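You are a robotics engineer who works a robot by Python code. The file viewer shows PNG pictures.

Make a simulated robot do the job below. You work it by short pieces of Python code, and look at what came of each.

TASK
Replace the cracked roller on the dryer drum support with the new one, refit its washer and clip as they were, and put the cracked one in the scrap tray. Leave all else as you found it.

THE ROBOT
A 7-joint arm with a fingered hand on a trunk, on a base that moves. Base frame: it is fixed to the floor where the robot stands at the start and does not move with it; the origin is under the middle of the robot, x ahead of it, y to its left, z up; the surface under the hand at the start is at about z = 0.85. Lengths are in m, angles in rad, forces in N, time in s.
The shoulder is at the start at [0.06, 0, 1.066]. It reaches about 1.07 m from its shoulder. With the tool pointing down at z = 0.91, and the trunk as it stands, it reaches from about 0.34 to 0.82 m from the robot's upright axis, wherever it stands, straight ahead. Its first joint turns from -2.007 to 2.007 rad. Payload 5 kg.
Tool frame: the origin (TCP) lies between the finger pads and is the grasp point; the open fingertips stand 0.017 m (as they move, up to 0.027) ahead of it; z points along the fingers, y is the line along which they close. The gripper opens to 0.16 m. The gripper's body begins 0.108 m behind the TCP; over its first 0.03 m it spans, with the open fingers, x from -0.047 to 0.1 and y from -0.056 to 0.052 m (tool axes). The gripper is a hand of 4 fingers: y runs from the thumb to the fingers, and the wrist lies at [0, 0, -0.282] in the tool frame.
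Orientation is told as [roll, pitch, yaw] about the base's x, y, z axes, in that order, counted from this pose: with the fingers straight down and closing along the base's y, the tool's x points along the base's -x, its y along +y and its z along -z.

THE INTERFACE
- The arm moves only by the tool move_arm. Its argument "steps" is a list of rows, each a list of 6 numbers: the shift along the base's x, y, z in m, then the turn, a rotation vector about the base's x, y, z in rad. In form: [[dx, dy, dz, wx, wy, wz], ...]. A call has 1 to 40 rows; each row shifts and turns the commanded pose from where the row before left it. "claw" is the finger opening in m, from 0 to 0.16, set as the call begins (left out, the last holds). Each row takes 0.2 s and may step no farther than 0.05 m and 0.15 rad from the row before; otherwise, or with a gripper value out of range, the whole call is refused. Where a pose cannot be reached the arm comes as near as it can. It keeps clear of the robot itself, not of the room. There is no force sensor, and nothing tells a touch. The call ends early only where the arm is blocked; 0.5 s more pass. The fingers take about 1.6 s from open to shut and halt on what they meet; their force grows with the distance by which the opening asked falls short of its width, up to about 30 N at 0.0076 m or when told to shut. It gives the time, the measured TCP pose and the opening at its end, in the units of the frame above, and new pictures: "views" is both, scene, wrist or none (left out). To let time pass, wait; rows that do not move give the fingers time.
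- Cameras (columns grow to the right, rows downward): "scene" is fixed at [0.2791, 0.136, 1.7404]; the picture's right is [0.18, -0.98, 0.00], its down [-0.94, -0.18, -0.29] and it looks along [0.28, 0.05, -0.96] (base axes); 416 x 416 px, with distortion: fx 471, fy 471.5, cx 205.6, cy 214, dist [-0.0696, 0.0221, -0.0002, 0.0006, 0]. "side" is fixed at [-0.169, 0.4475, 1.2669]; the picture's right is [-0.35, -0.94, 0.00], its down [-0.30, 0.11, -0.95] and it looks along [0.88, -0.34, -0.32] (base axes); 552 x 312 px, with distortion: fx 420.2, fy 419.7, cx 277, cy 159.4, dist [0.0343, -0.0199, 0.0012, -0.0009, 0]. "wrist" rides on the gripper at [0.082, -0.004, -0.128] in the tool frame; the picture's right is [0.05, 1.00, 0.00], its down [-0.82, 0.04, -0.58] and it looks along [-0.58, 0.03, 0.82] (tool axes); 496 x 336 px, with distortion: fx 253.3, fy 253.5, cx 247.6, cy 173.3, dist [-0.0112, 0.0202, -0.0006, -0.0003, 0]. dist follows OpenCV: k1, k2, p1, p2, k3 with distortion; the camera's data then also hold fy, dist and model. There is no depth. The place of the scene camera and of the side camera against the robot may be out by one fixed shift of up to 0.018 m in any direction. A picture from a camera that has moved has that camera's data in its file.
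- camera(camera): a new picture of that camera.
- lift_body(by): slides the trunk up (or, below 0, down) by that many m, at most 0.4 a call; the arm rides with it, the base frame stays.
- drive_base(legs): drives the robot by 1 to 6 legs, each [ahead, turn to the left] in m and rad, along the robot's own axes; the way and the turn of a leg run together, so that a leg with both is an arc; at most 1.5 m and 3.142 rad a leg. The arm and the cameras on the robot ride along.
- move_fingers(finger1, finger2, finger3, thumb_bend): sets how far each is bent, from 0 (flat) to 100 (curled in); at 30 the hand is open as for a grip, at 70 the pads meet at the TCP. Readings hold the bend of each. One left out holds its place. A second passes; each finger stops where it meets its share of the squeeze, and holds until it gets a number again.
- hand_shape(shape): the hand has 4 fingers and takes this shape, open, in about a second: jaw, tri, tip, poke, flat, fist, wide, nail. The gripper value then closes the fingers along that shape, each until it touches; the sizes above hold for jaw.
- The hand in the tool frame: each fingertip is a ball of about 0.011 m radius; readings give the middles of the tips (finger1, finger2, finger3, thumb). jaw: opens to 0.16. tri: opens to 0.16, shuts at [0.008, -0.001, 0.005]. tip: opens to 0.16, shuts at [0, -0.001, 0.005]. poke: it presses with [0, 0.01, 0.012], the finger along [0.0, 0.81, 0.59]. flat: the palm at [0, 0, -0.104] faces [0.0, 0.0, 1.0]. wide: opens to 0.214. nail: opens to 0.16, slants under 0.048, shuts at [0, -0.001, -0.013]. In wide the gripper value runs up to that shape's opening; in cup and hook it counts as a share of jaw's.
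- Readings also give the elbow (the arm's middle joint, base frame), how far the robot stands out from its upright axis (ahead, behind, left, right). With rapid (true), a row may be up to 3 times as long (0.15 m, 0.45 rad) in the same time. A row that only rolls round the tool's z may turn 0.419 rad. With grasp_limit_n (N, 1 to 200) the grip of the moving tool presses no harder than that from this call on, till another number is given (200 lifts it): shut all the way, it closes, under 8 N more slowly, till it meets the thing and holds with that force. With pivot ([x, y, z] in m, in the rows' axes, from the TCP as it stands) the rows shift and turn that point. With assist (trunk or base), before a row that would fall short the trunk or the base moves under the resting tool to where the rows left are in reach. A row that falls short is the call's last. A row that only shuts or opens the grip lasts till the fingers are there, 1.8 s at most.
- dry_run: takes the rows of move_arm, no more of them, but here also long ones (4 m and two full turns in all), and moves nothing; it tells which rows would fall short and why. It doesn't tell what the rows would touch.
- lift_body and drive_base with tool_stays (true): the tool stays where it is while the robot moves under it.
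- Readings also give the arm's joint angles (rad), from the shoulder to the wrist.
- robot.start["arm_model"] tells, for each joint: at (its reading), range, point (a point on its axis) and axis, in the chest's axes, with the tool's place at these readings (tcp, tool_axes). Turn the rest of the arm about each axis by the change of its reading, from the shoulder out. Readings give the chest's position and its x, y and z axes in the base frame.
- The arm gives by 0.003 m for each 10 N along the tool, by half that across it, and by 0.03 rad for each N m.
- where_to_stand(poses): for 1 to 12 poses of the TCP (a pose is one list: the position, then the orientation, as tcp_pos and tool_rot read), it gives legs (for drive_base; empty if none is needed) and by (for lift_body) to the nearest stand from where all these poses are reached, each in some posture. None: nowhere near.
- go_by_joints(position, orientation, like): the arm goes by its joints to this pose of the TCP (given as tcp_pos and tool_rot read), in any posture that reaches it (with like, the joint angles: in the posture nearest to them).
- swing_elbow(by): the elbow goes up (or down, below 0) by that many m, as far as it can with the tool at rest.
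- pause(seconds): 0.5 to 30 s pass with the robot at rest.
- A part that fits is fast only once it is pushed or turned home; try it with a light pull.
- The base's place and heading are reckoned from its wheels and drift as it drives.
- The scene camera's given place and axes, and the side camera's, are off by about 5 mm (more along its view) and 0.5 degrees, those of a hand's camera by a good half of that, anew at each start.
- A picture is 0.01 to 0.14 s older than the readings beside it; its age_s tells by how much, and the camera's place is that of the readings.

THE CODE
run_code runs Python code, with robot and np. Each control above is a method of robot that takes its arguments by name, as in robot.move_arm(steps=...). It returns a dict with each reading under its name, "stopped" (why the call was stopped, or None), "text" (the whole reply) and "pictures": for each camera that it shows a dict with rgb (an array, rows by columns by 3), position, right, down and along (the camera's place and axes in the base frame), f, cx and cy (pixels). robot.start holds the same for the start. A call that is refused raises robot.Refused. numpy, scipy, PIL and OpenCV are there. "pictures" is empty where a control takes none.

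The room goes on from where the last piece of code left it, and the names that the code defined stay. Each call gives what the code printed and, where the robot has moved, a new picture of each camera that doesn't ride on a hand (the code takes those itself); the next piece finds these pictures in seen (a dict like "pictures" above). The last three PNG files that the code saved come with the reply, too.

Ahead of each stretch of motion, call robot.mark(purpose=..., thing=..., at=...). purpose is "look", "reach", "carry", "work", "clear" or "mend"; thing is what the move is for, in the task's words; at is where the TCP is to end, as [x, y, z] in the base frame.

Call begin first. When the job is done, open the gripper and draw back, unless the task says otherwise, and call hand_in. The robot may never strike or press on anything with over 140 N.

Request:
begin()

```text
The code runs in /workdir/runs/start0.
t: 0.0
tcp_pos: [0.5306, -0.1224, 1.0495]
tool_rot: [0.0, 0.001, 0.001]
gripper_width: 0.1598
shape: jaw
bend: [30.0, 30.0, 30.0, 30.0]
fingertips: [[0.03, 0.0896, 0.0074], [-0.0003, 0.0907, 0.0075], [-0.03, 0.0901, 0.007], [0.0003, -0.0918, 0.0041]]
joint angles: [0.276, 0.176, 0.023, 1.773, -0.407, 1.408, -2.224]
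elbow: [0.1625, -0.0254, 1.4396]
trunk travel left (down, up): [-0.675, 0.315]
robot x, y, heading: [0.0002, -0.002, -0.001]
stands out: [0.597, 0.302, 0.345, 0.345]
chest position: [0.0002, 0.0004, 1.0653]
chest axes: [[1.0, 0.0, 0.0], [0.0, 1.0, 0.0], [0.0, 0.0, 1.0]]
at 0 s; pictures: scene, side
```

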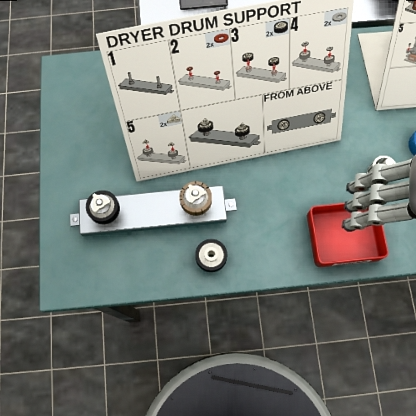

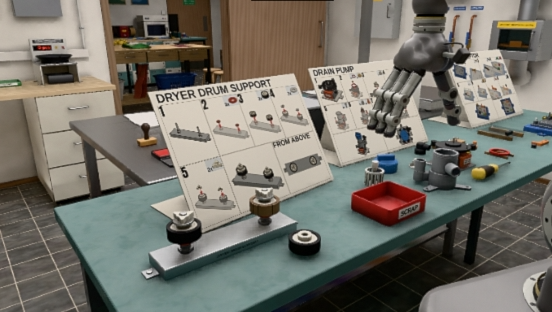

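```python
import numpy as np, cv2
from PIL import Image
print(robot.start.keys())
print({k:v for k,v in robot.start.items() if k not in('pictures','text')})
P=robot.start['pictures']
for k,v in P.items():
    print(k,{a:b for a,b in v.items() if a!='rgb'})
def up(img,box,s,name):
    im=Image.fromarray(img).crop(box); im=im.resize((im.width*s,im.height*s),Image.BICUBIC); im.save(name)
up(P['scene']['rgb'],(60,160,260,290),6,'a.png')
up(P['side']['rgb'],(130,150,350,295),6,'b.png')
up(P['scene']['rgb'],(90,0,360,190),5,'c.png')
```

```text
dict_keys(['stopped', 'text', 't', 'tcp_pos', 'tool_rot', 'gripper_width', 'shape', 'bend', 'fingertips', 'joint angles', 'elbow', 'trunk travel left (down, up)', 'robot x, y, heading', 'stands out', 'chest position', 'chest axes', 'pictures', 'arm_model'])
{'stopped': None, 't': 0.0, 'tcp_pos': [0.5306, -0.1224, 1.0495], 'tool_rot': [0.0, 0.001, 0.001], 'gripper_width': 0.1598, 'shape': 'jaw', 'bend': [30.0, 30.0, 30.0, 30.0], 'fingertips': [[0.03, 0.0896, 0.0074], [-0.0003, 0.0907, 0.0075], [-0.03, 0.0901, 0.007], [0.0003, -0.0918, 0.0041]], 'joint angles': [0.276, 0.176, 0.023, 1.773, -0.407, 1.408, -2.224], 'elbow': [0.1625, -0.0254, 1.4396], 'trunk travel left (down, up)': [-0.675, 0.315], 'robot x, y, heading': [0.0002, -0.002, -0.001], 'stands out': [0.597, 0.302, 0.345, 0.345], 'chest position': [0.0002, 0.0004, 1.0653], 'chest axes': [[1.0, 0.0, 0.0], [0.0, 1.0, 0.0], [0.0, 0.0, 1.0]], 'arm_model': {'at': [0.27576, 0.1768, 0.02339, 1.77413, -0.40666, 1.409, -2.22372], 'range': [[-1.95477, 1.95477], [-0.31416, 2.70526], [-2.56563, 2.56563], [0.03491, 2.56563], [-2.86234, 2.86234], [-2.86234, 2.86234], [-3.00197, 3.00197]], 'point': [[0.06, 0.0, -0.0999], [0.06, 0.0, 0.0001], [0.0796, -0.0056, 0.1143], [0.1631, -0.0282, 0.374],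 [0.2904, -0.0611, 0.364], [0.5309, -0.1227, 0.2649], [0.5309, -0.1227, 0.1949]], 'axis': [[0.0, 0.0, -1.0], [0.2722, 0.9622, 0.0], [0.1691, -0.0479, 0.9844], [0.2499, 0.9683, 0.0041], [0.8996, -0.2306, -0.3708], [0.5261, 0.6877, -0.5002], [0.0001, -0.0002, -1.0]], 'slides': [False, False, False, False, False, False, False], 'tcp': [0.5309, -0.1228, -0.0168], 'tool_axes': [[-1.0, -0.0001, -0.0001], [-0.0001, 1.0, -0.0002], [0.0001, -0.0002, -1.0]]}}
scene {'position': array([0.2791, 0.136 , 1.7404]), 'right': array([ 0.1839, -0.983 ,  0.    ]), 'down': array([-0.9414, -0.1761, -0.2876]), 'along': array([ 0.2827,  0.0529, -0.9578]), 'f': 471.0, 'cx': 205.6, 'cy': 214.0, 'fy': 471.5, 'dist': array([-0.0696,  0.0221, -0.0002,  0.0006,  0.    ]), 'model': 'radial', 'age_s': 0.09}
wrist {'position': array([ 0.449 , -0.1278,  1.1776]), 'right': array([-5.280e-02,  9.986e-01,  2.000e-04]), 'down': array([0.815 , 0.043 , 0.5779]), 'along': array([ 0.577 ,  0.0307, -0.8162]), 'f': 253.3, 'cx': 247.6, 'cy': 173.3, 'fy': 253.5, 'dist': array([-0.0112,  0.0202, -0.0006, -0.0003,  0.    ]), 'model': 'radial', 'age_s': 0.077}
side {'position': array([-0.169 ,  0.4475,  1.2669]), 'right': array([-0.3548, -0.935 ,  0.    ]), 'down': array([-0.3019,  0.1145, -0.9464]), 'along': array([ 0.8849, -0.3357, -0.3229]), 'f': 420.2, 'cx': 277.0, 'cy': 159.4, 'fy': 419.7, 'dist': array([ 0.0343, -0.0199,  0.0012, -0.0009,  0.    ]), 'model': 'radial', 'age_s': 0.098}
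at 0 s; pictures: a.png, b.png, c.png
```

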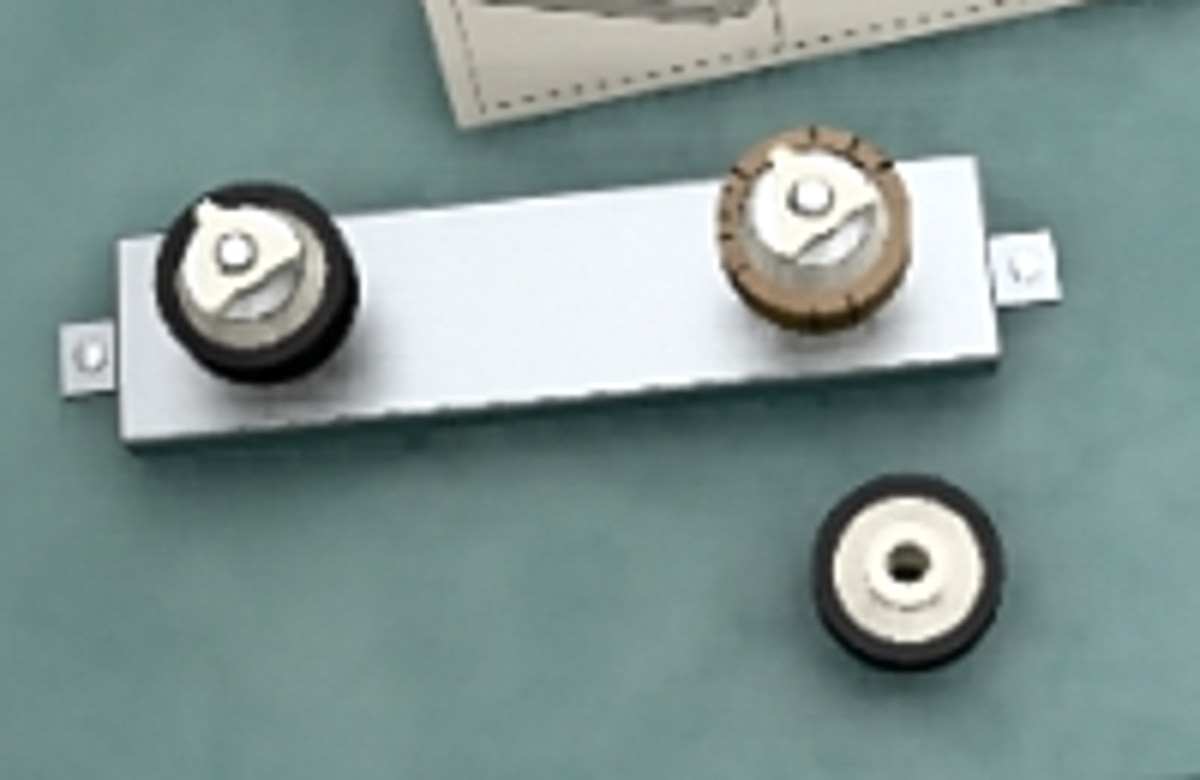

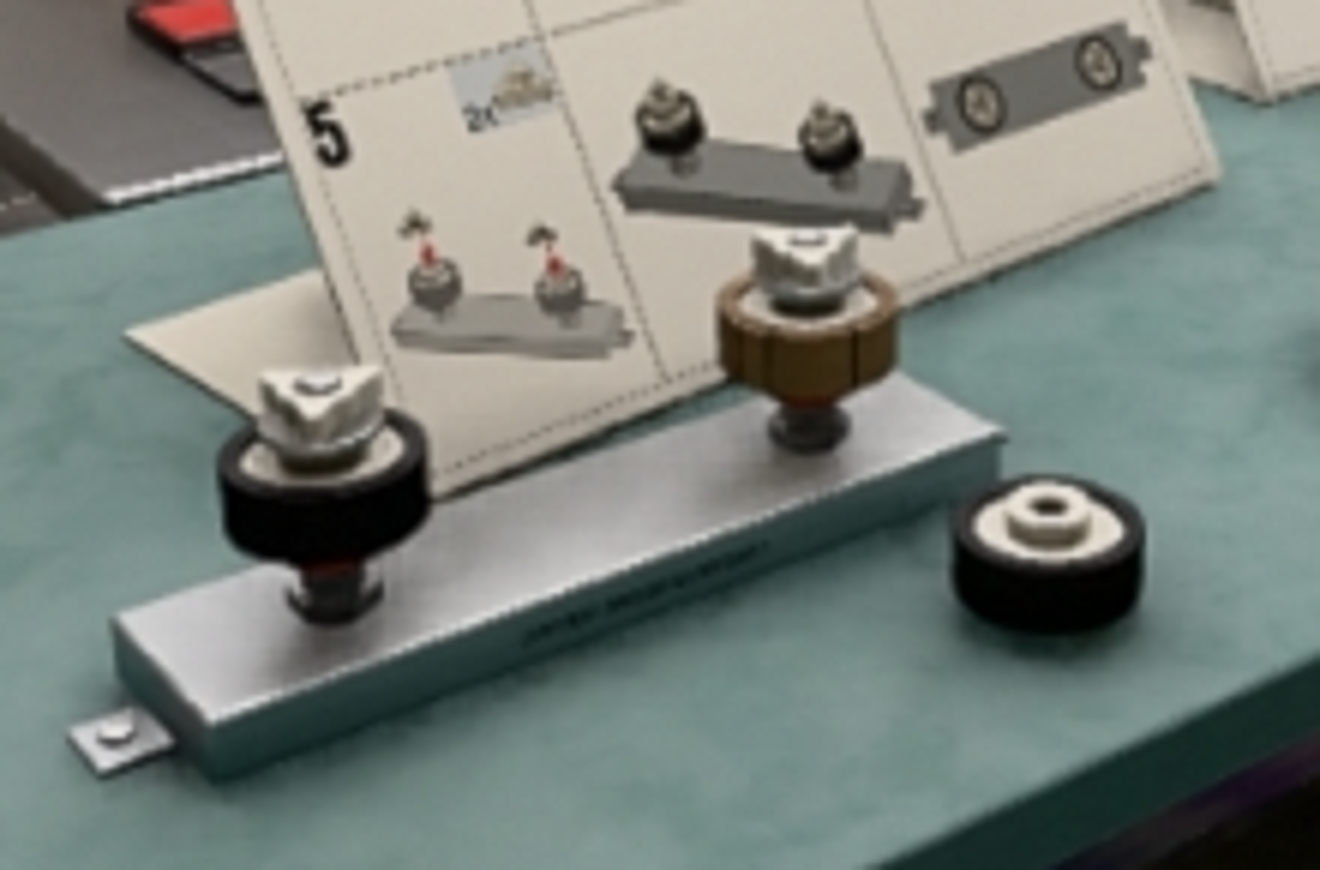

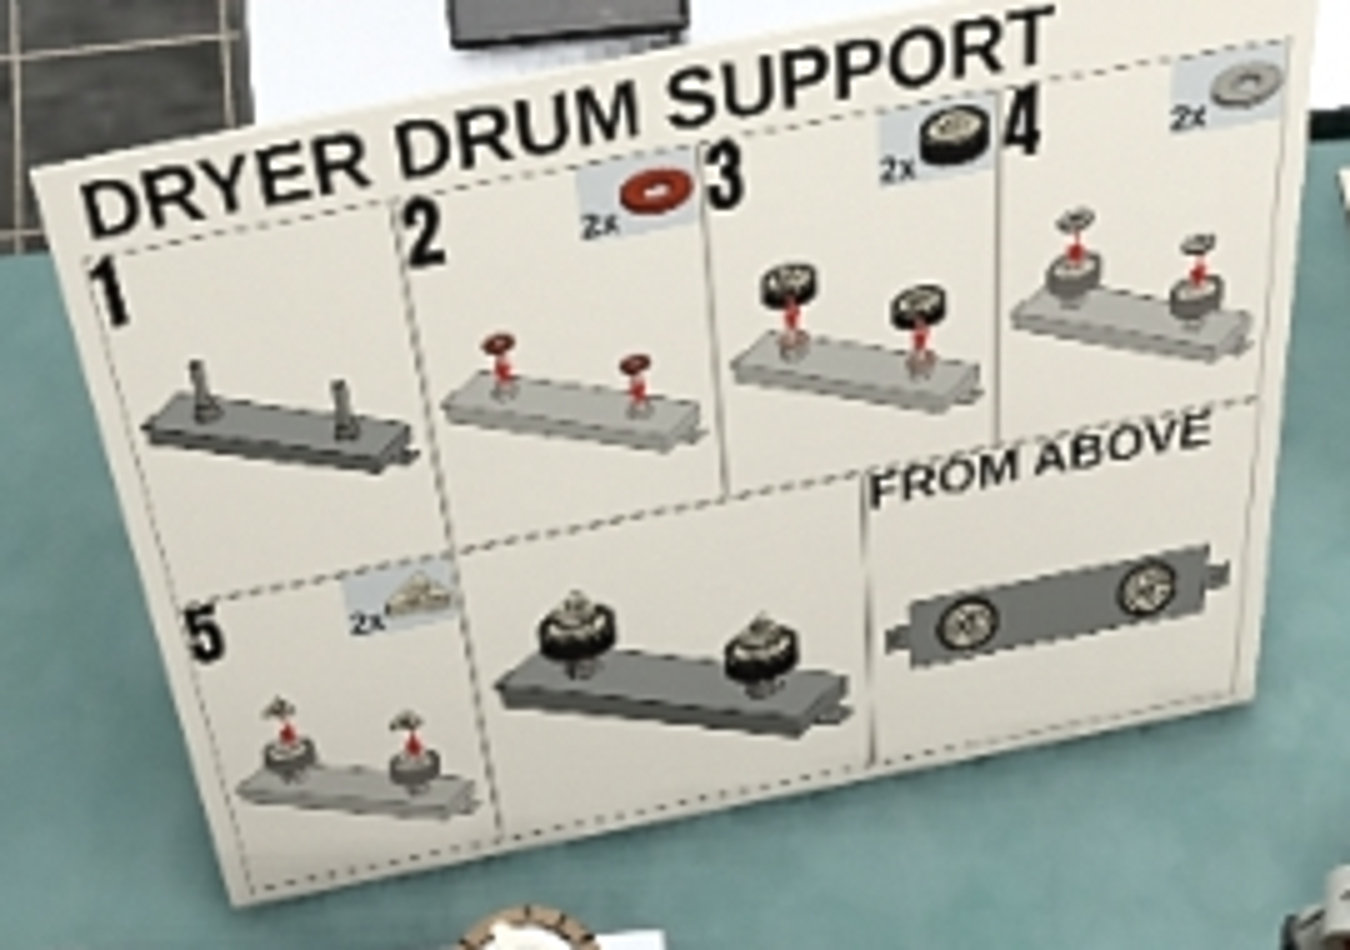

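```python
def K(c): return np.array([[c['f'],0,c['cx']],[0,c.get('fy',c['f']),c['cy']],[0,0,1.]])
def Rc(c): return np.array([c['right'],c['down'],c['along']])
def ray(c,u,v):
    p=cv2.undistortPoints(np.array([[[u,v]]],float),K(c),np.array(c['dist'],float))[0,0]
    d=Rc(c).T@np.array([p[0],p[1],1.]); return np.array(c['position']),d/np.linalg.norm(d)
def onz(c,u,v,z):
    o,d=ray(c,u,v); return o+d*(z-o[2])/d[2]
def proj(c,X):
    X=np.atleast_2d(np.array(X,float)); Y=(X-np.array(c['position']))@Rc(c).T
    return cv2.projectPoints(Y,np.zeros(3),np.zeros(3),K(c),np.array(c['dist'],float))[0][:,0]
def tri(*obs):
    A=np.zeros((3,3));b=np.zeros(3);rs=[]
    for c,u,v in obs:
        o,d=ray(c,u,v);M=np.eye(3)-np.outer(d,d);A+=M;b+=M@o;rs.append((o,M))
    X=np.linalg.solve(A,b);return X,[np.linalg.norm(M@(X-o)) for o,M in rs]
S0,D0=P['scene'],P['side']
def sa(x,y): return (S0,60+(x+.5)/6-.5,160+(y+.5)/6-.5)
def sb(x,y): return (D0,130+(x+.5)/6-.5,150+(y+.5)/6-.5)
np.set_printoptions(precision=4,suppress=True)
for n,a,b in [('shaftR',(812,195),(808,238)),('shaftL',(234,252),(318,383)),('new hole',(908,562),(1048,505)),('boltL',(88,355),(117,732)),('cornerNL',(123,442),(212,724)),('cornerFL',(119,240),(113,620)),('cornerNR',(998,355),(1003,432))]:
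    print(n,tri(sa(*a),sb(*b)))
up(P['wrist']['rgb'],(0,0,496,336),3,'a.png')
up(S0['rgb'],(170,170,230,230),16,'b.png')
up(D0['rgb'],(235,175,325,265),12,'c.png')
```

```text
shaftR (array([0.5487, 0.2041, 0.9474]), [np.float64(0.0021462759542787133), np.float64(0.002146275954278649)])
shaftL (array([0.5001, 0.369 , 0.9469]), [np.float64(0.002326575235502167), np.float64(0.002326575235502215)])
new hole (array([0.4574, 0.1581, 0.8878]), [np.float64(0.0017375899733384796), np.float64(0.0017375899733384588)])
boltL (array([0.4817, 0.4336, 0.8586]), [np.float64(0.002401854961433612), np.float64(0.0024018549614335774)])
cornerNL (array([0.4524, 0.4099, 0.8736]), [np.float64(0.002432794289976393), np.float64(0.0024327942899766484)])
cornerFL (array([0.5182, 0.4298, 0.8726]), [np.float64(0.0016686484624624507), np.float64(0.0016686484624624724)])
cornerNR (array([0.5313, 0.1417, 0.8742]), [np.float64(0.002447105844233528), np.float64(0.002447105844233601)])
at 0 s; pictures: a.png, b.png, c.png
```

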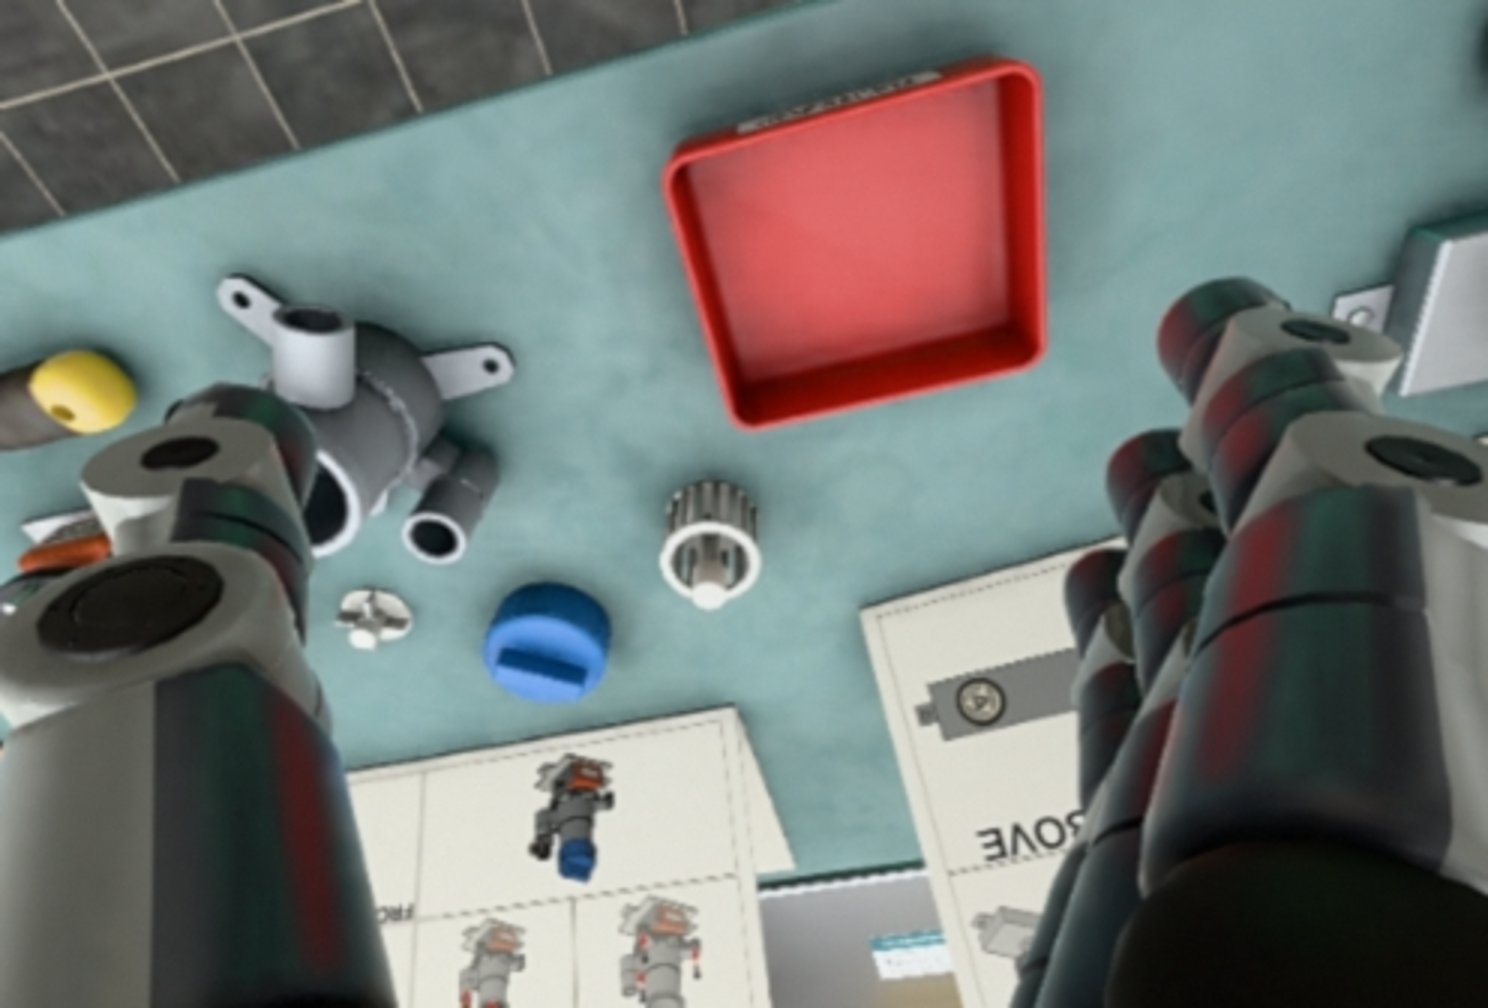

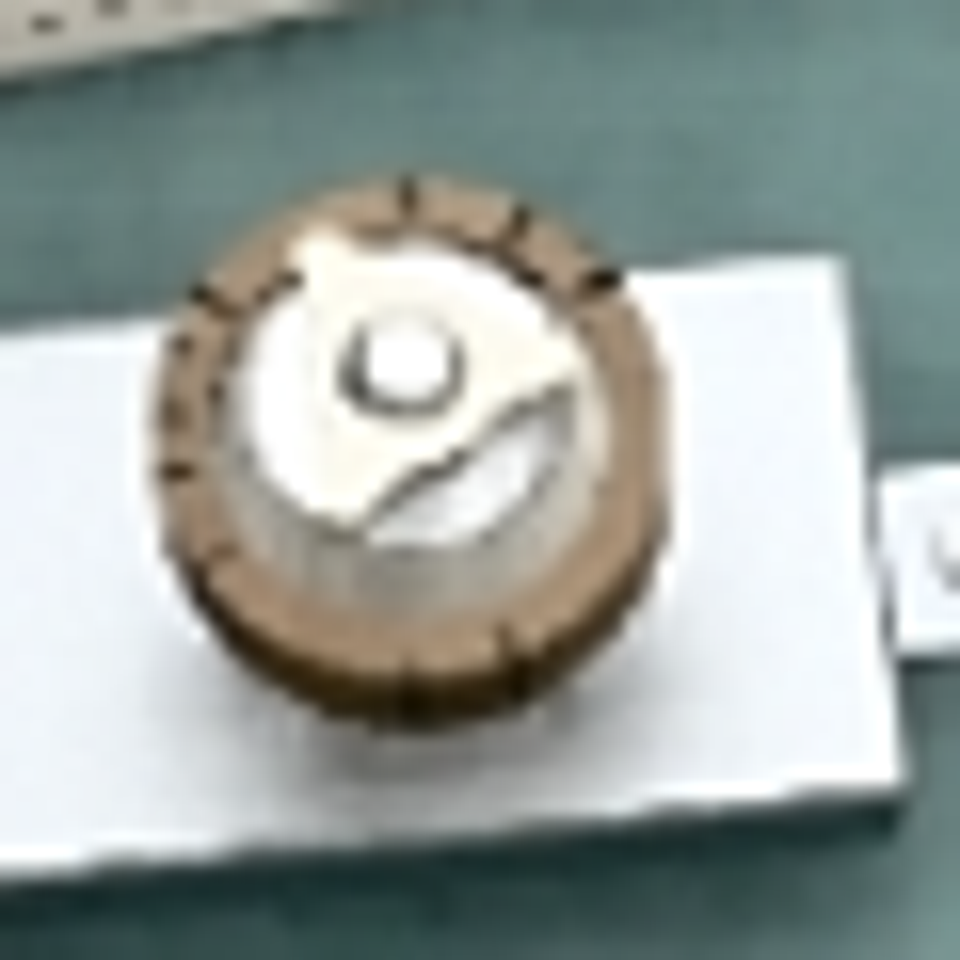

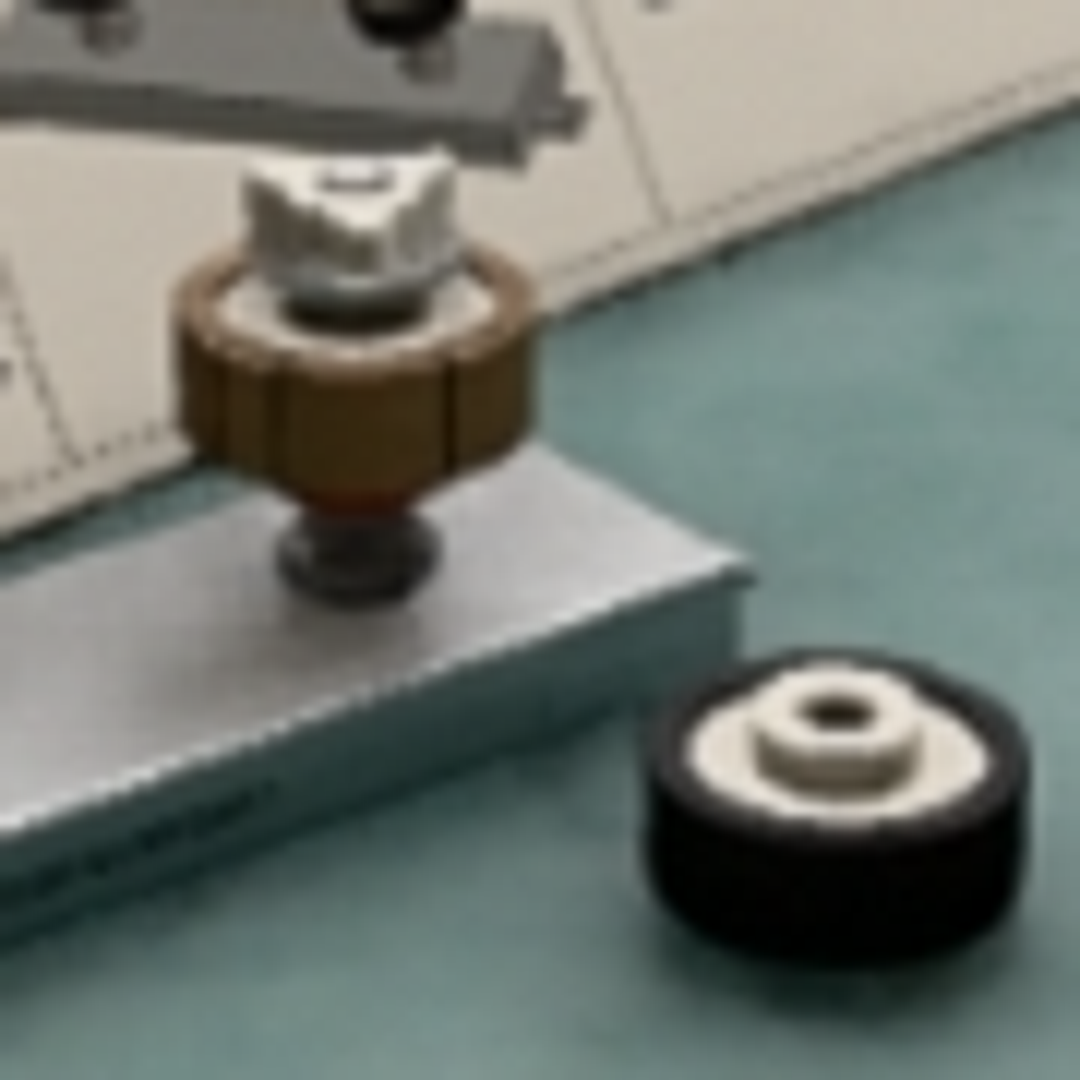

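```python
from scipy.spatial.transform import Rotation as Rot
W0=P['wrist']
def s16(x,y): return (170+(x+.5)/16-.5,170+(y+.5)/16-.5)
c0=onz(S0,*s16(403,362),0.947)
for p in [(315,240),(585,365),(350,520)]:
    q=onz(S0,*s16(*p),0.947)-c0; print(q,np.linalg.norm(q),np.degrees(np.arctan2(q[1],q[0])))
def sc(x,y): return (S0,90+(x+.5)/5-.5,(y+.5)/5-.5)
def sw(x,y): return (W0,(x+.5)/3-.5,(y+.5)/3-.5)
print('card BR',tri(sc(1253,700),sb(1222,180)),tri(sc(1253,700),sw(862,610)),tri(sb(1222,180),sw(862,610)))
print('card BL',onz(*sc(235,905),0.85),'TL',tri(sc(32,170),(D0,148.5,93)))
print('boltR',onz(*sa(1022,268),0.8586),onz(*sw(1361,315),0.8586),tri(sa(1022,268),sw(1361,315)))
for p in [(670,165),(1035,60),(1045,360),(740,428)]: print('tray w',onz(*sw(*p),0.88))
for p in [(307,208),(315,266),(388,258)]: print('tray s',onz(S0,*p,0.88))
print(robot.dry_run(steps=[[0.018,0.326,-0.05,0,0,0.28],[0,0,-0.08,0,0,0],[-0.09,-0.05,-0.05,0,0,0]])['text'])
```

```text
[0.0124 0.0125 0.    ] 0.017566211249886523 45.14898785836074
[ 0.0034 -0.02    0.    ] 0.0202960164832902 -80.40982506182802
[-0.0193  0.0022  0.    ] 0.019386749981949565 173.35241392529377
card BR (array([ 0.7493, -0.0601,  0.856 ]), [np.float64(0.00040453943457692353), np.float64(0.0004045394345769703)]) (array([ 0.7354, -0.0518,  0.8664]), [np.float64(0.008950223153628329), np.float64(0.008950223153628523)]) (array([ 0.726, -0.048,  0.866]), [np.float64(0.0003327180752585084), np.float64(0.0003327180752584723)])
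card BL [0.5855 0.3352 0.85  ] TL (array([0.7206, 0.3914, 1.1201]), [np.float64(0.00329288413529685), np.float64(0.0032928841352969033)])
boltR [0.5678 0.1414 0.8586] [0.5522 0.1441 0.8586] (array([0.5582, 0.1413, 0.8643]), [np.float64(0.007415074850116613), np.float64(0.007415074850116487)])
tray w [ 0.5039 -0.1515  0.88  ]
tray w [ 0.4651 -0.0289  0.88  ]
tray w [0.5706 0.0048 0.88  ]
tray w [ 0.6093 -0.1209  0.88  ]
tray s [ 0.5807 -0.0056  0.88  ]
tray s [ 0.4715 -0.0343  0.88  ]
tray s [ 0.5113 -0.1682  0.88  ]
every row is in reach
fingertips at the last pose, as now bent (base frame): [[0.405, 0.231, 0.862], [0.434, 0.24, 0.862], [0.463, 0.248, 0.862], [0.484, 0.065, 0.865]]
at 0 s; pictures: scene, side
```

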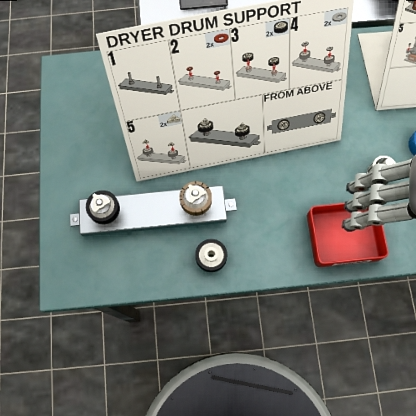

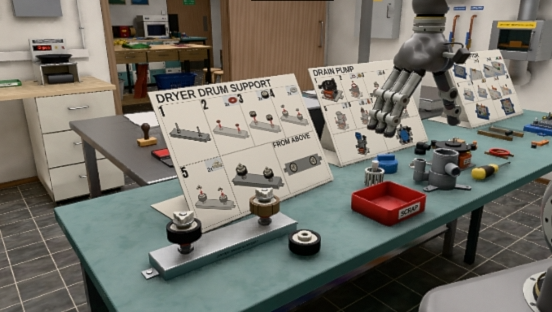

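```python
R0=np.diag([-1.,1,-1])
def Rof(rpy): return Rot.from_euler('xyz',rpy).as_matrix()@R0
cmd={'p':np.array([0.5309,-0.1228,1.0495]),'R':Rof([0,0,0])}
last=robot.start
LOG=[]
def brief(r):
    print('t',r['t'],'tcp',r['tcp_pos'],'rot',r['tool_rot'],'w',r['gripper_width'],'stop',r['stopped'],'cmd',cmd['p'])
    print('  tips',r['fingertips'],'bend',r['bend'])
def rows_to(p0,Ra,p1,Rb,n=None,v=0.04,ease=True):
    d=np.array(p1)-p0; w=Rot.from_matrix(Rb@Ra.T).as_rotvec()
    if n is None: n=max(1,int(np.ceil(max(np.linalg.norm(d)/v,np.linalg.norm(w)/0.12)*(1.5 if ease else 1))))
    t=np.linspace(0,1,n+1); s=3*t**2-2*t**3 if ease else t
    return [list(d*k)+list(w*k) for k in np.diff(s)]
def send(rows,**kw):
    global last
    r=robot.move_arm(steps=[[float(x) for x in a] for a in rows],**kw)
    for a in rows:
        cmd['p']=cmd['p']+np.array(a[:3]); cmd['R']=Rot.from_rotvec(a[3:]).as_matrix()@cmd['R']
    last=r; LOG.append(r); brief(r); return r
def go(p,rpy=None,n=None,v=0.04,ease=True,**kw):
    Rb=cmd['R'] if rpy is None else Rof(rpy)
    return send(rows_to(cmd['p'],cmd['R'],p,Rb,n,v,ease),**kw)
def wrist():
    return robot.camera(camera='wrist')['pictures']['wrist']
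YAW=np.radians(16)
robot.mark(purpose='reach',thing='clip of the cracked roller',at=[0.534,0.205,0.95])
r=robot.hand_shape(shape='tip'); brief(r)
r=go([0.532,0.13,1.02],[0,0,YAW],claw=0.09,views='wrist')
W1=wrist(); r1=r
up(W1['rgb'],(0,0,496,336),3,'a.png')
print({a:b for a,b in W1.items() if a!='rgb'})
```

```text
t 0.9 tcp [0.5306, -0.1224, 1.0495] rot [0.0, 0.001, 0.001] w 0.1598 stop None cmd [ 0.5309 -0.1228  1.0495]
  tips [[0.0301, 0.1238, -0.0139], [-0.0003, 0.0907, 0.0075], [-0.0299, 0.1244, -0.0139], [-0.0003, -0.0922, 0.0041]] bend [2.0, 30.0, 2.0, 25.0]
t 3.4 tcp [0.5307, 0.1288, 1.0208] rot [0.001, 0.002, 0.276] w 0.0885 stop None cmd [0.532 0.13  1.02 ]
  tips [[0.0298, 0.1222, -0.0133], [-0.0006, 0.0551, 0.0059], [-0.03, 0.1222, -0.0129], [0.0003, -0.0577, 0.0039]] bend [3.0, 48.0, 3.0, 48.0]
{'position': array([0.4536, 0.1038, 1.1484]), 'right': array([-0.3209,  0.9471,  0.0025]), 'down': array([0.7752, 0.2611, 0.5751]), 'along': array([ 0.5441,  0.1865, -0.818 ]), 'f': 253.3, 'cx': 247.6, 'cy': 173.3, 'fy': 253.5, 'dist': array([-0.0112,  0.0202, -0.0006, -0.0003,  0.    ]), 'model': 'radial', 'age_s': 0.095}
at 3 s; pictures: scene, side, a.png
```

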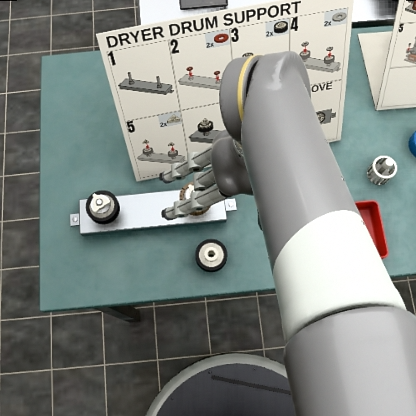

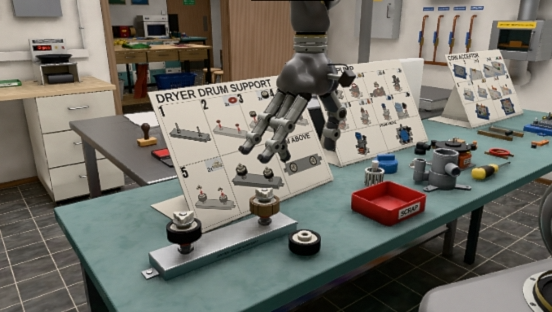

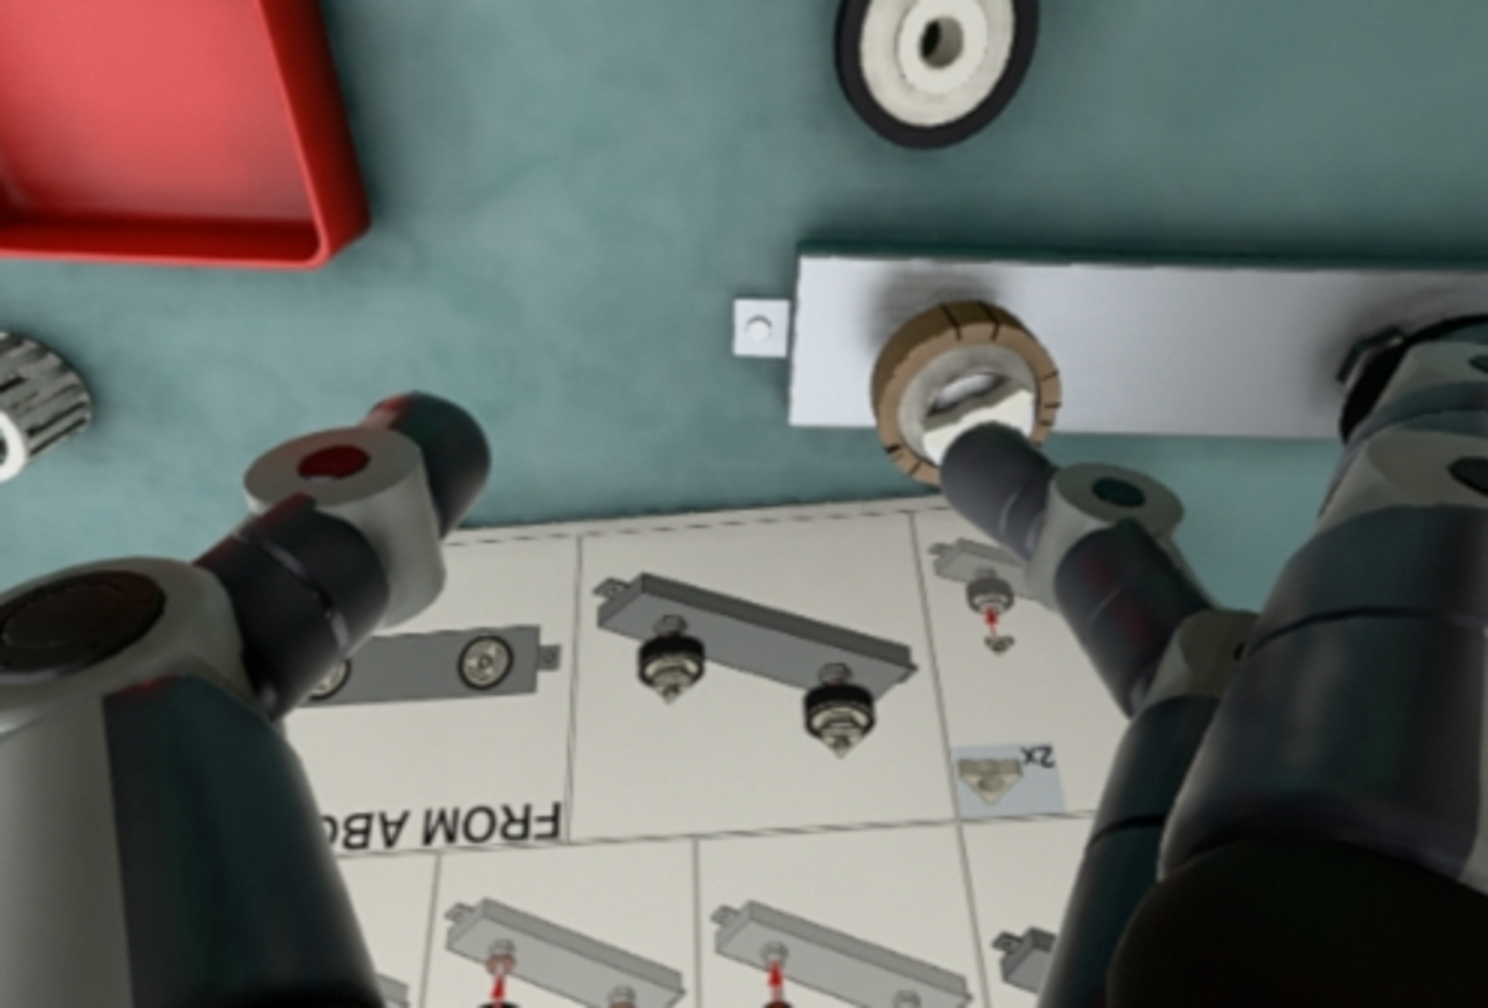

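```python
def w3(c,x,y): return (c,(x+.5)/3-.5,(y+.5)/3-.5)
print('boltR',tri(w3(W0,1361,315),w3(W1,759,329)))
print('corner near',tri(w3(W0,1434,233),w3(W1,801,255)))
print('corner far',tri(w3(W0,1402,394),w3(W1,790,424)))
print('fixed: near',tri(sa(998,355),sb(1003,432))[0],'far',onz(*sa(977,156),0.874))
for z in (0.88,0.885,0.89): print('new hole',onz(*w3(W1,941,43),z))
for z in (0.92,0.925,0.93): print('cracked',onz(*w3(W1,967,408),z))
def tipsw(r):
    R=Rof(r['tool_rot']); return np.array(r['tcp_pos'])+np.array(r['fingertips'])@R.T
print(tipsw(r1)); print(proj(W1,tipsw(r1))*3+1)
print(proj(seen['side'],tipsw(r1)),proj(seen['scene'],tipsw(r1)))
up(seen['side']['rgb'],(220,50,380,200),7,'b.png')
```

```text
boltR (array([0.5547, 0.1458, 0.8575]), [np.float64(0.002058889404731089), np.float64(0.00205888940473093)])
corner near (array([0.5197, 0.1499, 0.865 ]), [np.float64(0.0029683299737469936), np.float64(0.002968329973746733)])
corner far (array([0.583 , 0.1686, 0.8735]), [np.float64(0.0017471337998367247), np.float64(0.001747133799836665)])
fixed: near [0.5313 0.1417 0.8742] far [0.5979 0.1622 0.874 ]
new hole [0.4476 0.1649 0.88  ]
new hole [0.4477 0.1638 0.885 ]
new hole [0.4478 0.1626 0.89  ]
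cracked [0.5383 0.2116 0.92  ]
cracked [0.5364 0.2093 0.925 ]
cracked [0.5346 0.2069 0.93  ]
[[0.4688 0.2382 1.0343]
 [0.5162 0.182  1.015 ]
 [0.5263 0.2545 1.0338]
 [0.5461 0.0732 1.0168]]
[[1481.9091  406.9246]
 [1001.5733  483.4684]
 [1304.3296  660.8803]
 [ 449.5714  461.3398]]
[[258.8635 161.5609]
 [279.777  160.0284]
 [240.1113 153.0889]
 [325.1928 148.3525]] [[163.5916 218.1839]
 [204.6222 199.9902]
 [161.1923 182.4998]
 [273.7349 194.1685]]
at 3 s; pictures: b.png
```

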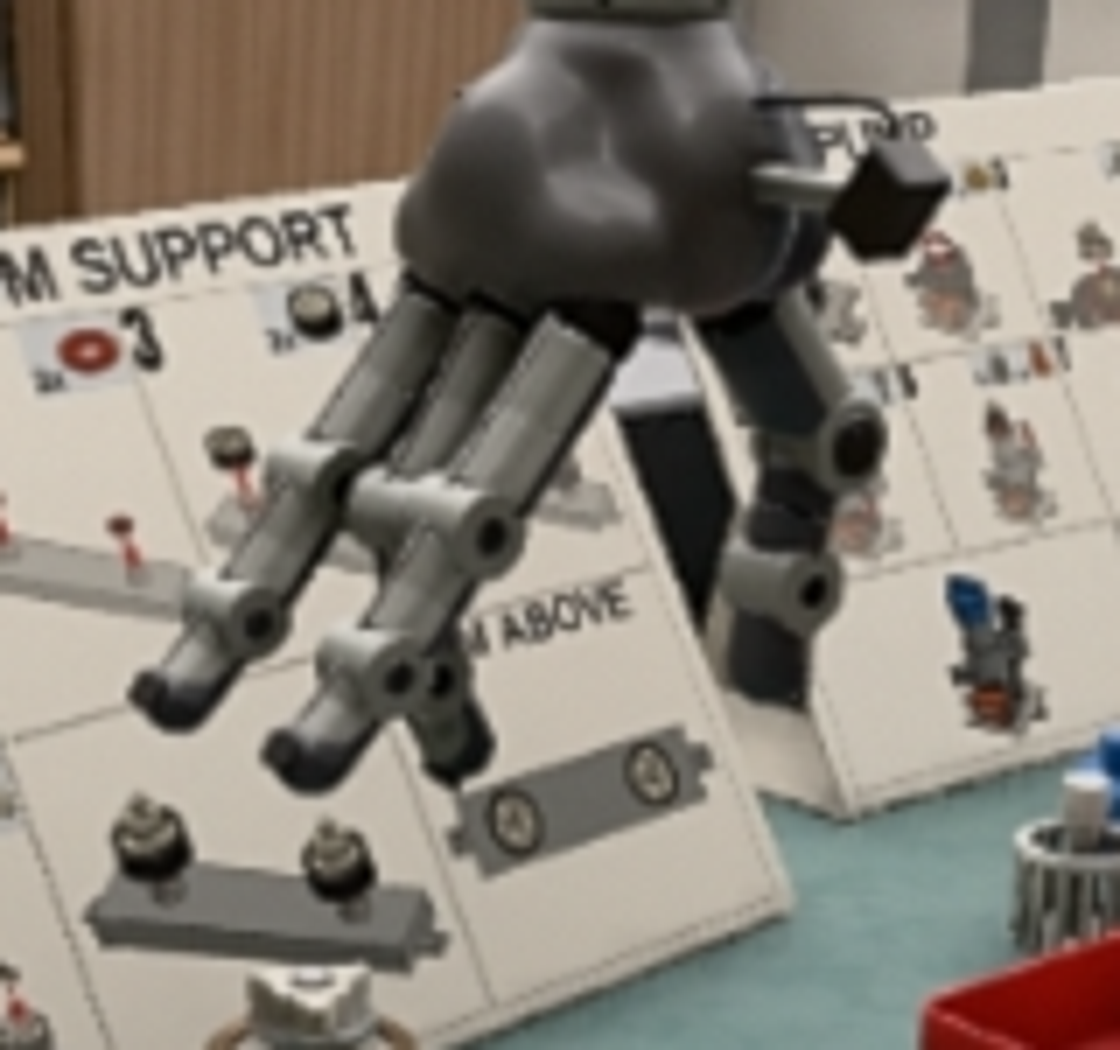

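```python
r=go([0.537,0.209,0.985],claw=0.07)
W2=wrist(); r2=r
up(W2['rgb'],(0,0,496,336),3,'a.png')
up(W2['rgb'],(180,70,320,210),8,'b.png')
```

```text
t 4.7 tcp [0.5363, 0.2095, 0.9859] rot [0.001, 0.002, 0.276] w 0.0686 stop None cmd [0.537 0.209 0.985]
  tips [[0.0297, 0.1247, -0.0142], [-0.0002, 0.0435, 0.0058], [-0.0307, 0.1241, -0.0134], [-0.0002, -0.047, 0.004]] bend [1.0, 53.0, 1.0, 53.0]
at 5 s; pictures: scene, side, a.png, b.png
```

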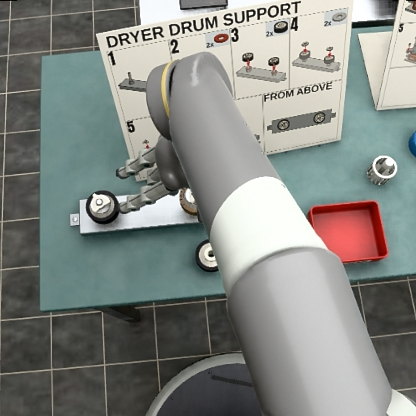

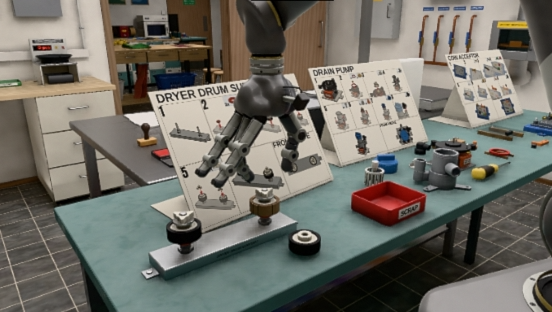

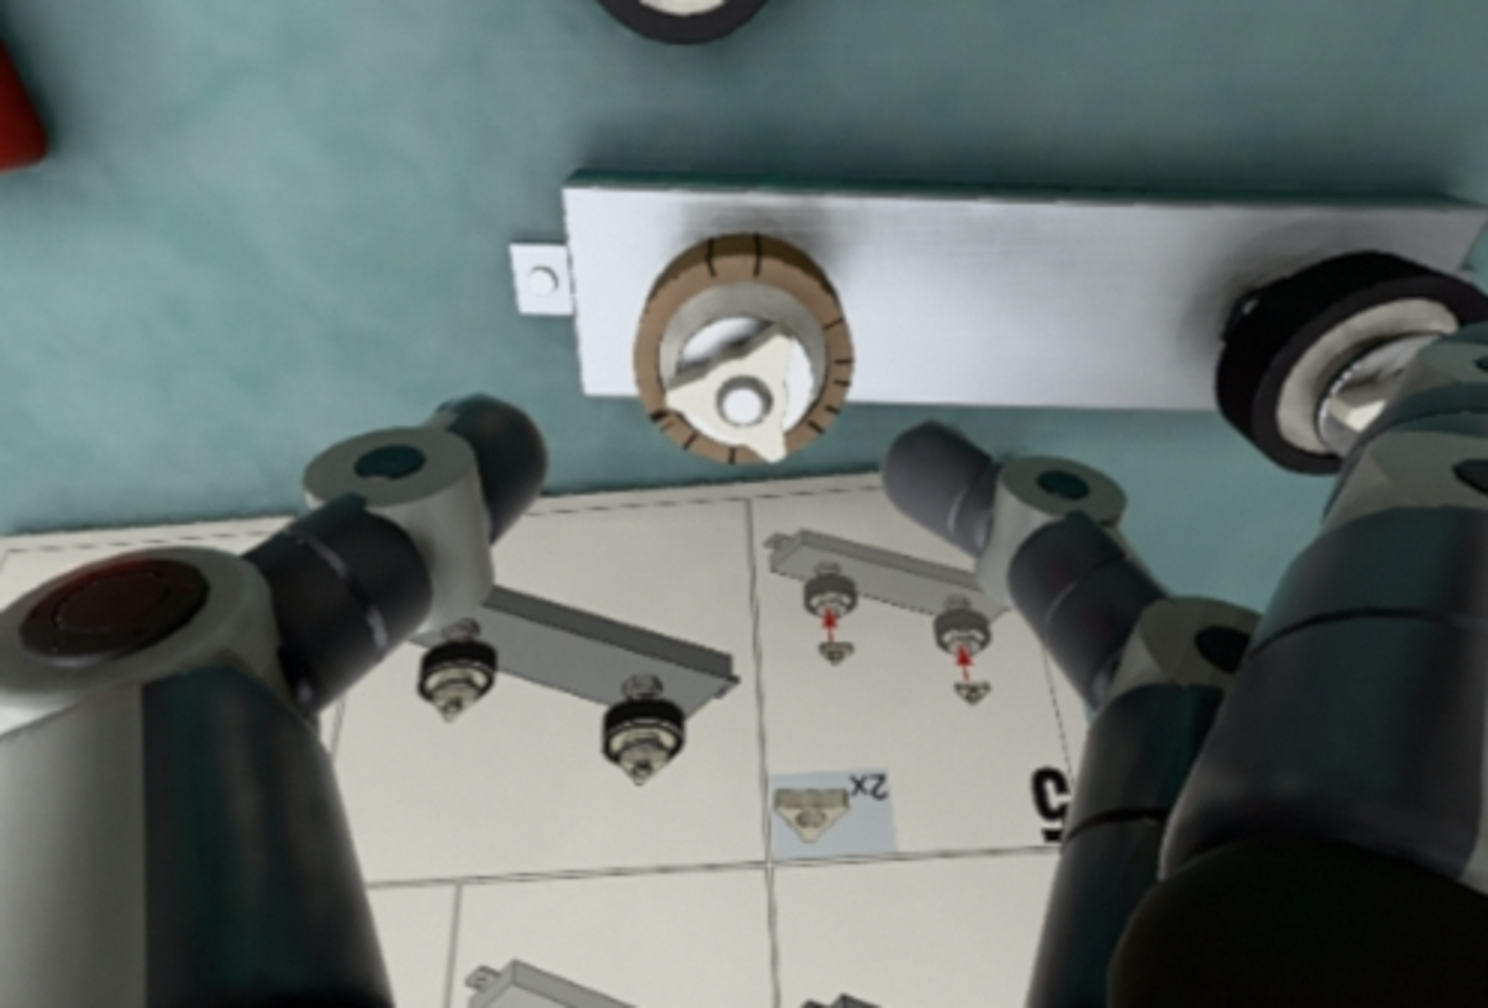

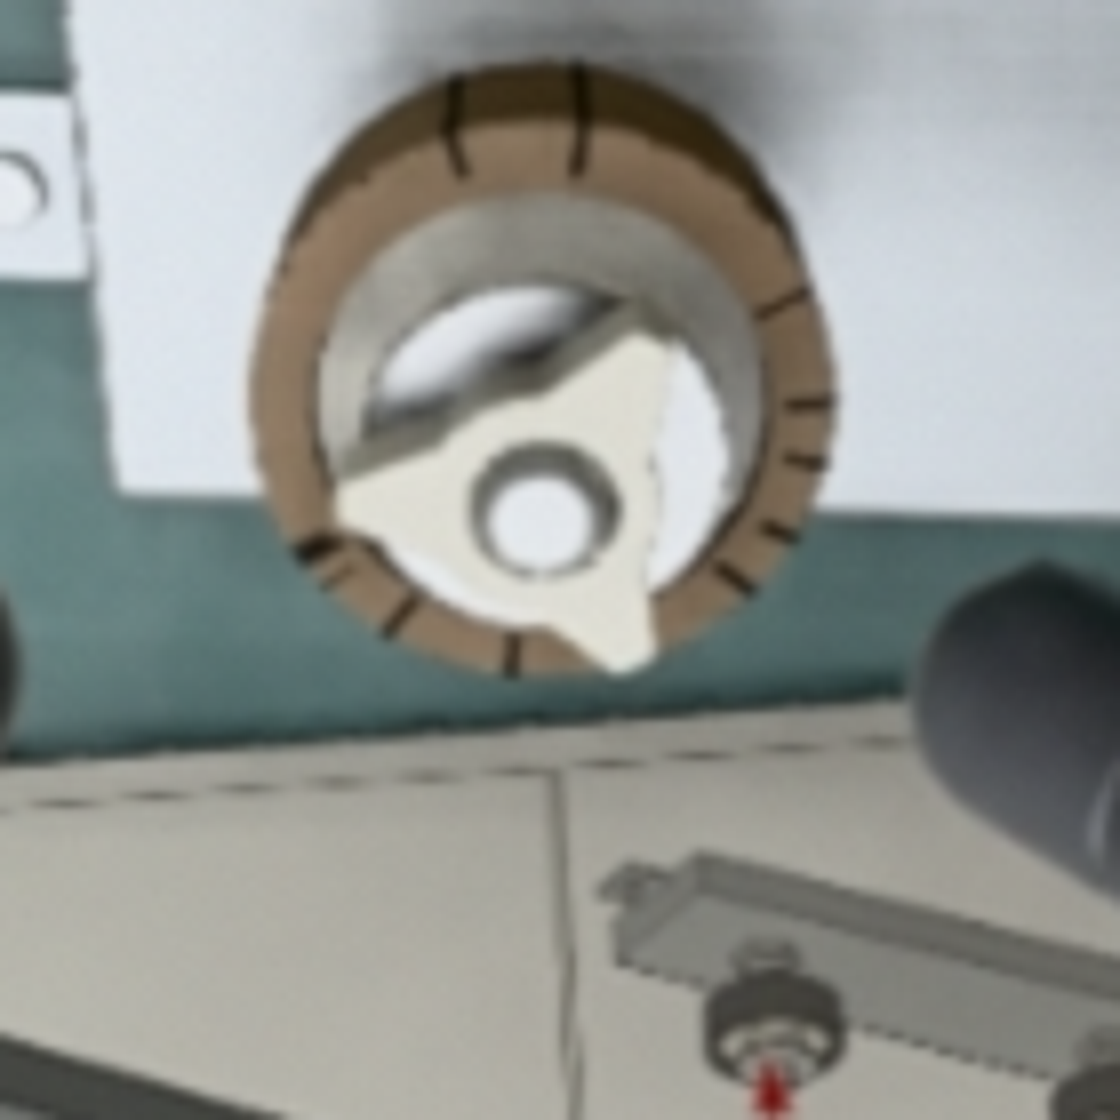

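```python
def w8(c,x,y,o=(180,70),s=8): return (c,o[0]+(x+.5)/s-.5,o[1]+(y+.5)/s-.5)
print('bolt',tri(w3(W1,759,329),w3(W2,541,282)))
print('corner near',tri(w3(W1,801,255),w3(W2,565,187)))
print('corner far',tri(w3(W1,790,424),w3(W2,584,393)))
print('crack a',tri(w3(W1,961,339),w8(W2,465,177)))
print('crack b',tri(w3(W1,996,338),w8(W2,577,177)))
print('clip v',tri(w3(W1,1026,391),w8(W2,655,337)))
def sphere_outline(c,X,rad,n=60):
    o=np.array(c['position']);d=X-o;L=np.linalg.norm(d);d/=L
    a=np.cross(d,[0,0,1.]);a/=np.linalg.norm(a);b=np.cross(d,a)
    t=np.linspace(0,2*np.pi,n);rr=rad*np.sqrt(1-(rad/L)**2)
    return proj(c,X-d*rad**2/L+rr*(np.outer(np.cos(t),a)+np.outer(np.sin(t),b)))
def circ(X,rad,n=72):
    t=np.linspace(0,2*np.pi,n);return np.array(X)+rad*np.c_[np.cos(t),np.sin(t),0*t]
def overlay(c,box,s,curves,name,gamma=1):
    rgb=(255*(c['rgb']/255.)**gamma).astype(np.uint8)
    im=Image.fromarray(rgb).crop(box); im=np.array(im.resize((im.width*s,im.height*s),Image.BICUBIC))
    cols=[(255,0,0),(0,255,0),(0,128,255),(255,0,255),(255,255,0),(0,255,255)]
    for i,q in enumerate(curves):
        for u,v in q: cv2.circle(im,(int(round((u-box[0]+.5)*s-.5)),int(round((v-box[1]+.5)*s-.5))),1,cols[i%6],-1)
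    Image.fromarray(im).save(name)
T=tipsw(r2)
overlay(W2,(130,100,360,200),6,[sphere_outline(W2,T[1],0.011),sphere_outline(W2,T[3],0.011)],'a.png',0.6)
def rect(c,center,z,half=0.04,res=0.0001,yaw=YAW,name=None):
    n=int(2*half/res); g=(np.arange(n)-n/2+.5)*res
    A,B=np.meshgrid(g,g)  # right=tool y, down=away from robot
    ey=np.array([-np.sin(yaw),np.cos(yaw),0]);ex=np.array([np.cos(yaw),np.sin(yaw),0])
    X=np.array([center[0],center[1],z])+A.reshape(-1,1)*ey+B.reshape(-1,1)*ex
    Y=(X-np.array(c['position']))@Rc(c).T; x=Y[:,0]/Y[:,2];y=Y[:,1]/Y[:,2];k1,k2,p1,p2,k3=c['dist'];q=x*x+y*y
    f=1+k1*q+k2*q*q;u=c['f']*(x*f+2*p1*x*y+p2*(q+2*x*x))+c['cx'];v=c['fy']*(y*f+p1*(q+2*y*y)+2*p2*x*y)+c['cy']
    im=cv2.remap(c['rgb'],u.reshape(n,n).astype(np.float32),v.reshape(n,n).astype(np.float32),cv2.INTER_CUBIC)
    if name: Image.fromarray(im).save(name)
    return im
for z in (0.94,0.945,0.95): print(z,onz(*w8(W2,546,508),z),onz(*w8(W2,540,522),z))
rect(W2,onz(*w8(W2,546,508),0.945),0.945,name='b.png')
up(seen['side']['rgb'],(200,120,320,240),9,'c.png')
```

```text
bolt (array([0.5558, 0.1453, 0.8623]), [np.float64(0.0005294700903216138), np.float64(0.0005294700903215783)])
corner near (array([0.5212, 0.1488, 0.8733]), [np.float64(0.0004408499570066025), np.float64(0.00044084995700664845)])
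corner far (array([0.5837, 0.1682, 0.8766]), [np.float64(0.00021460739885606839), np.float64(0.00021460739885587236)])
crack a (array([0.5155, 0.1951, 0.9279]), [np.float64(0.00027980459532545065), np.float64(0.0002798045953254577)])
crack b (array([0.5118, 0.2047, 0.9287]), [np.float64(0.0004587460162103174), np.float64(0.00045874601621030247)])
clip v (array([0.5188, 0.2141, 0.9441]), [np.float64(1.906528851503712e-05), np.float64(1.9065288514860956e-05)])
0.94 [0.5394 0.211  0.94  ] [0.541  0.2109 0.94  ]
0.945 [0.5371 0.2102 0.945 ] [0.5386 0.2101 0.945 ]
0.95 [0.5348 0.2094 0.95  ] [0.5362 0.2093 0.95  ]
at 5 s; pictures: a.png, b.png, c.png
```

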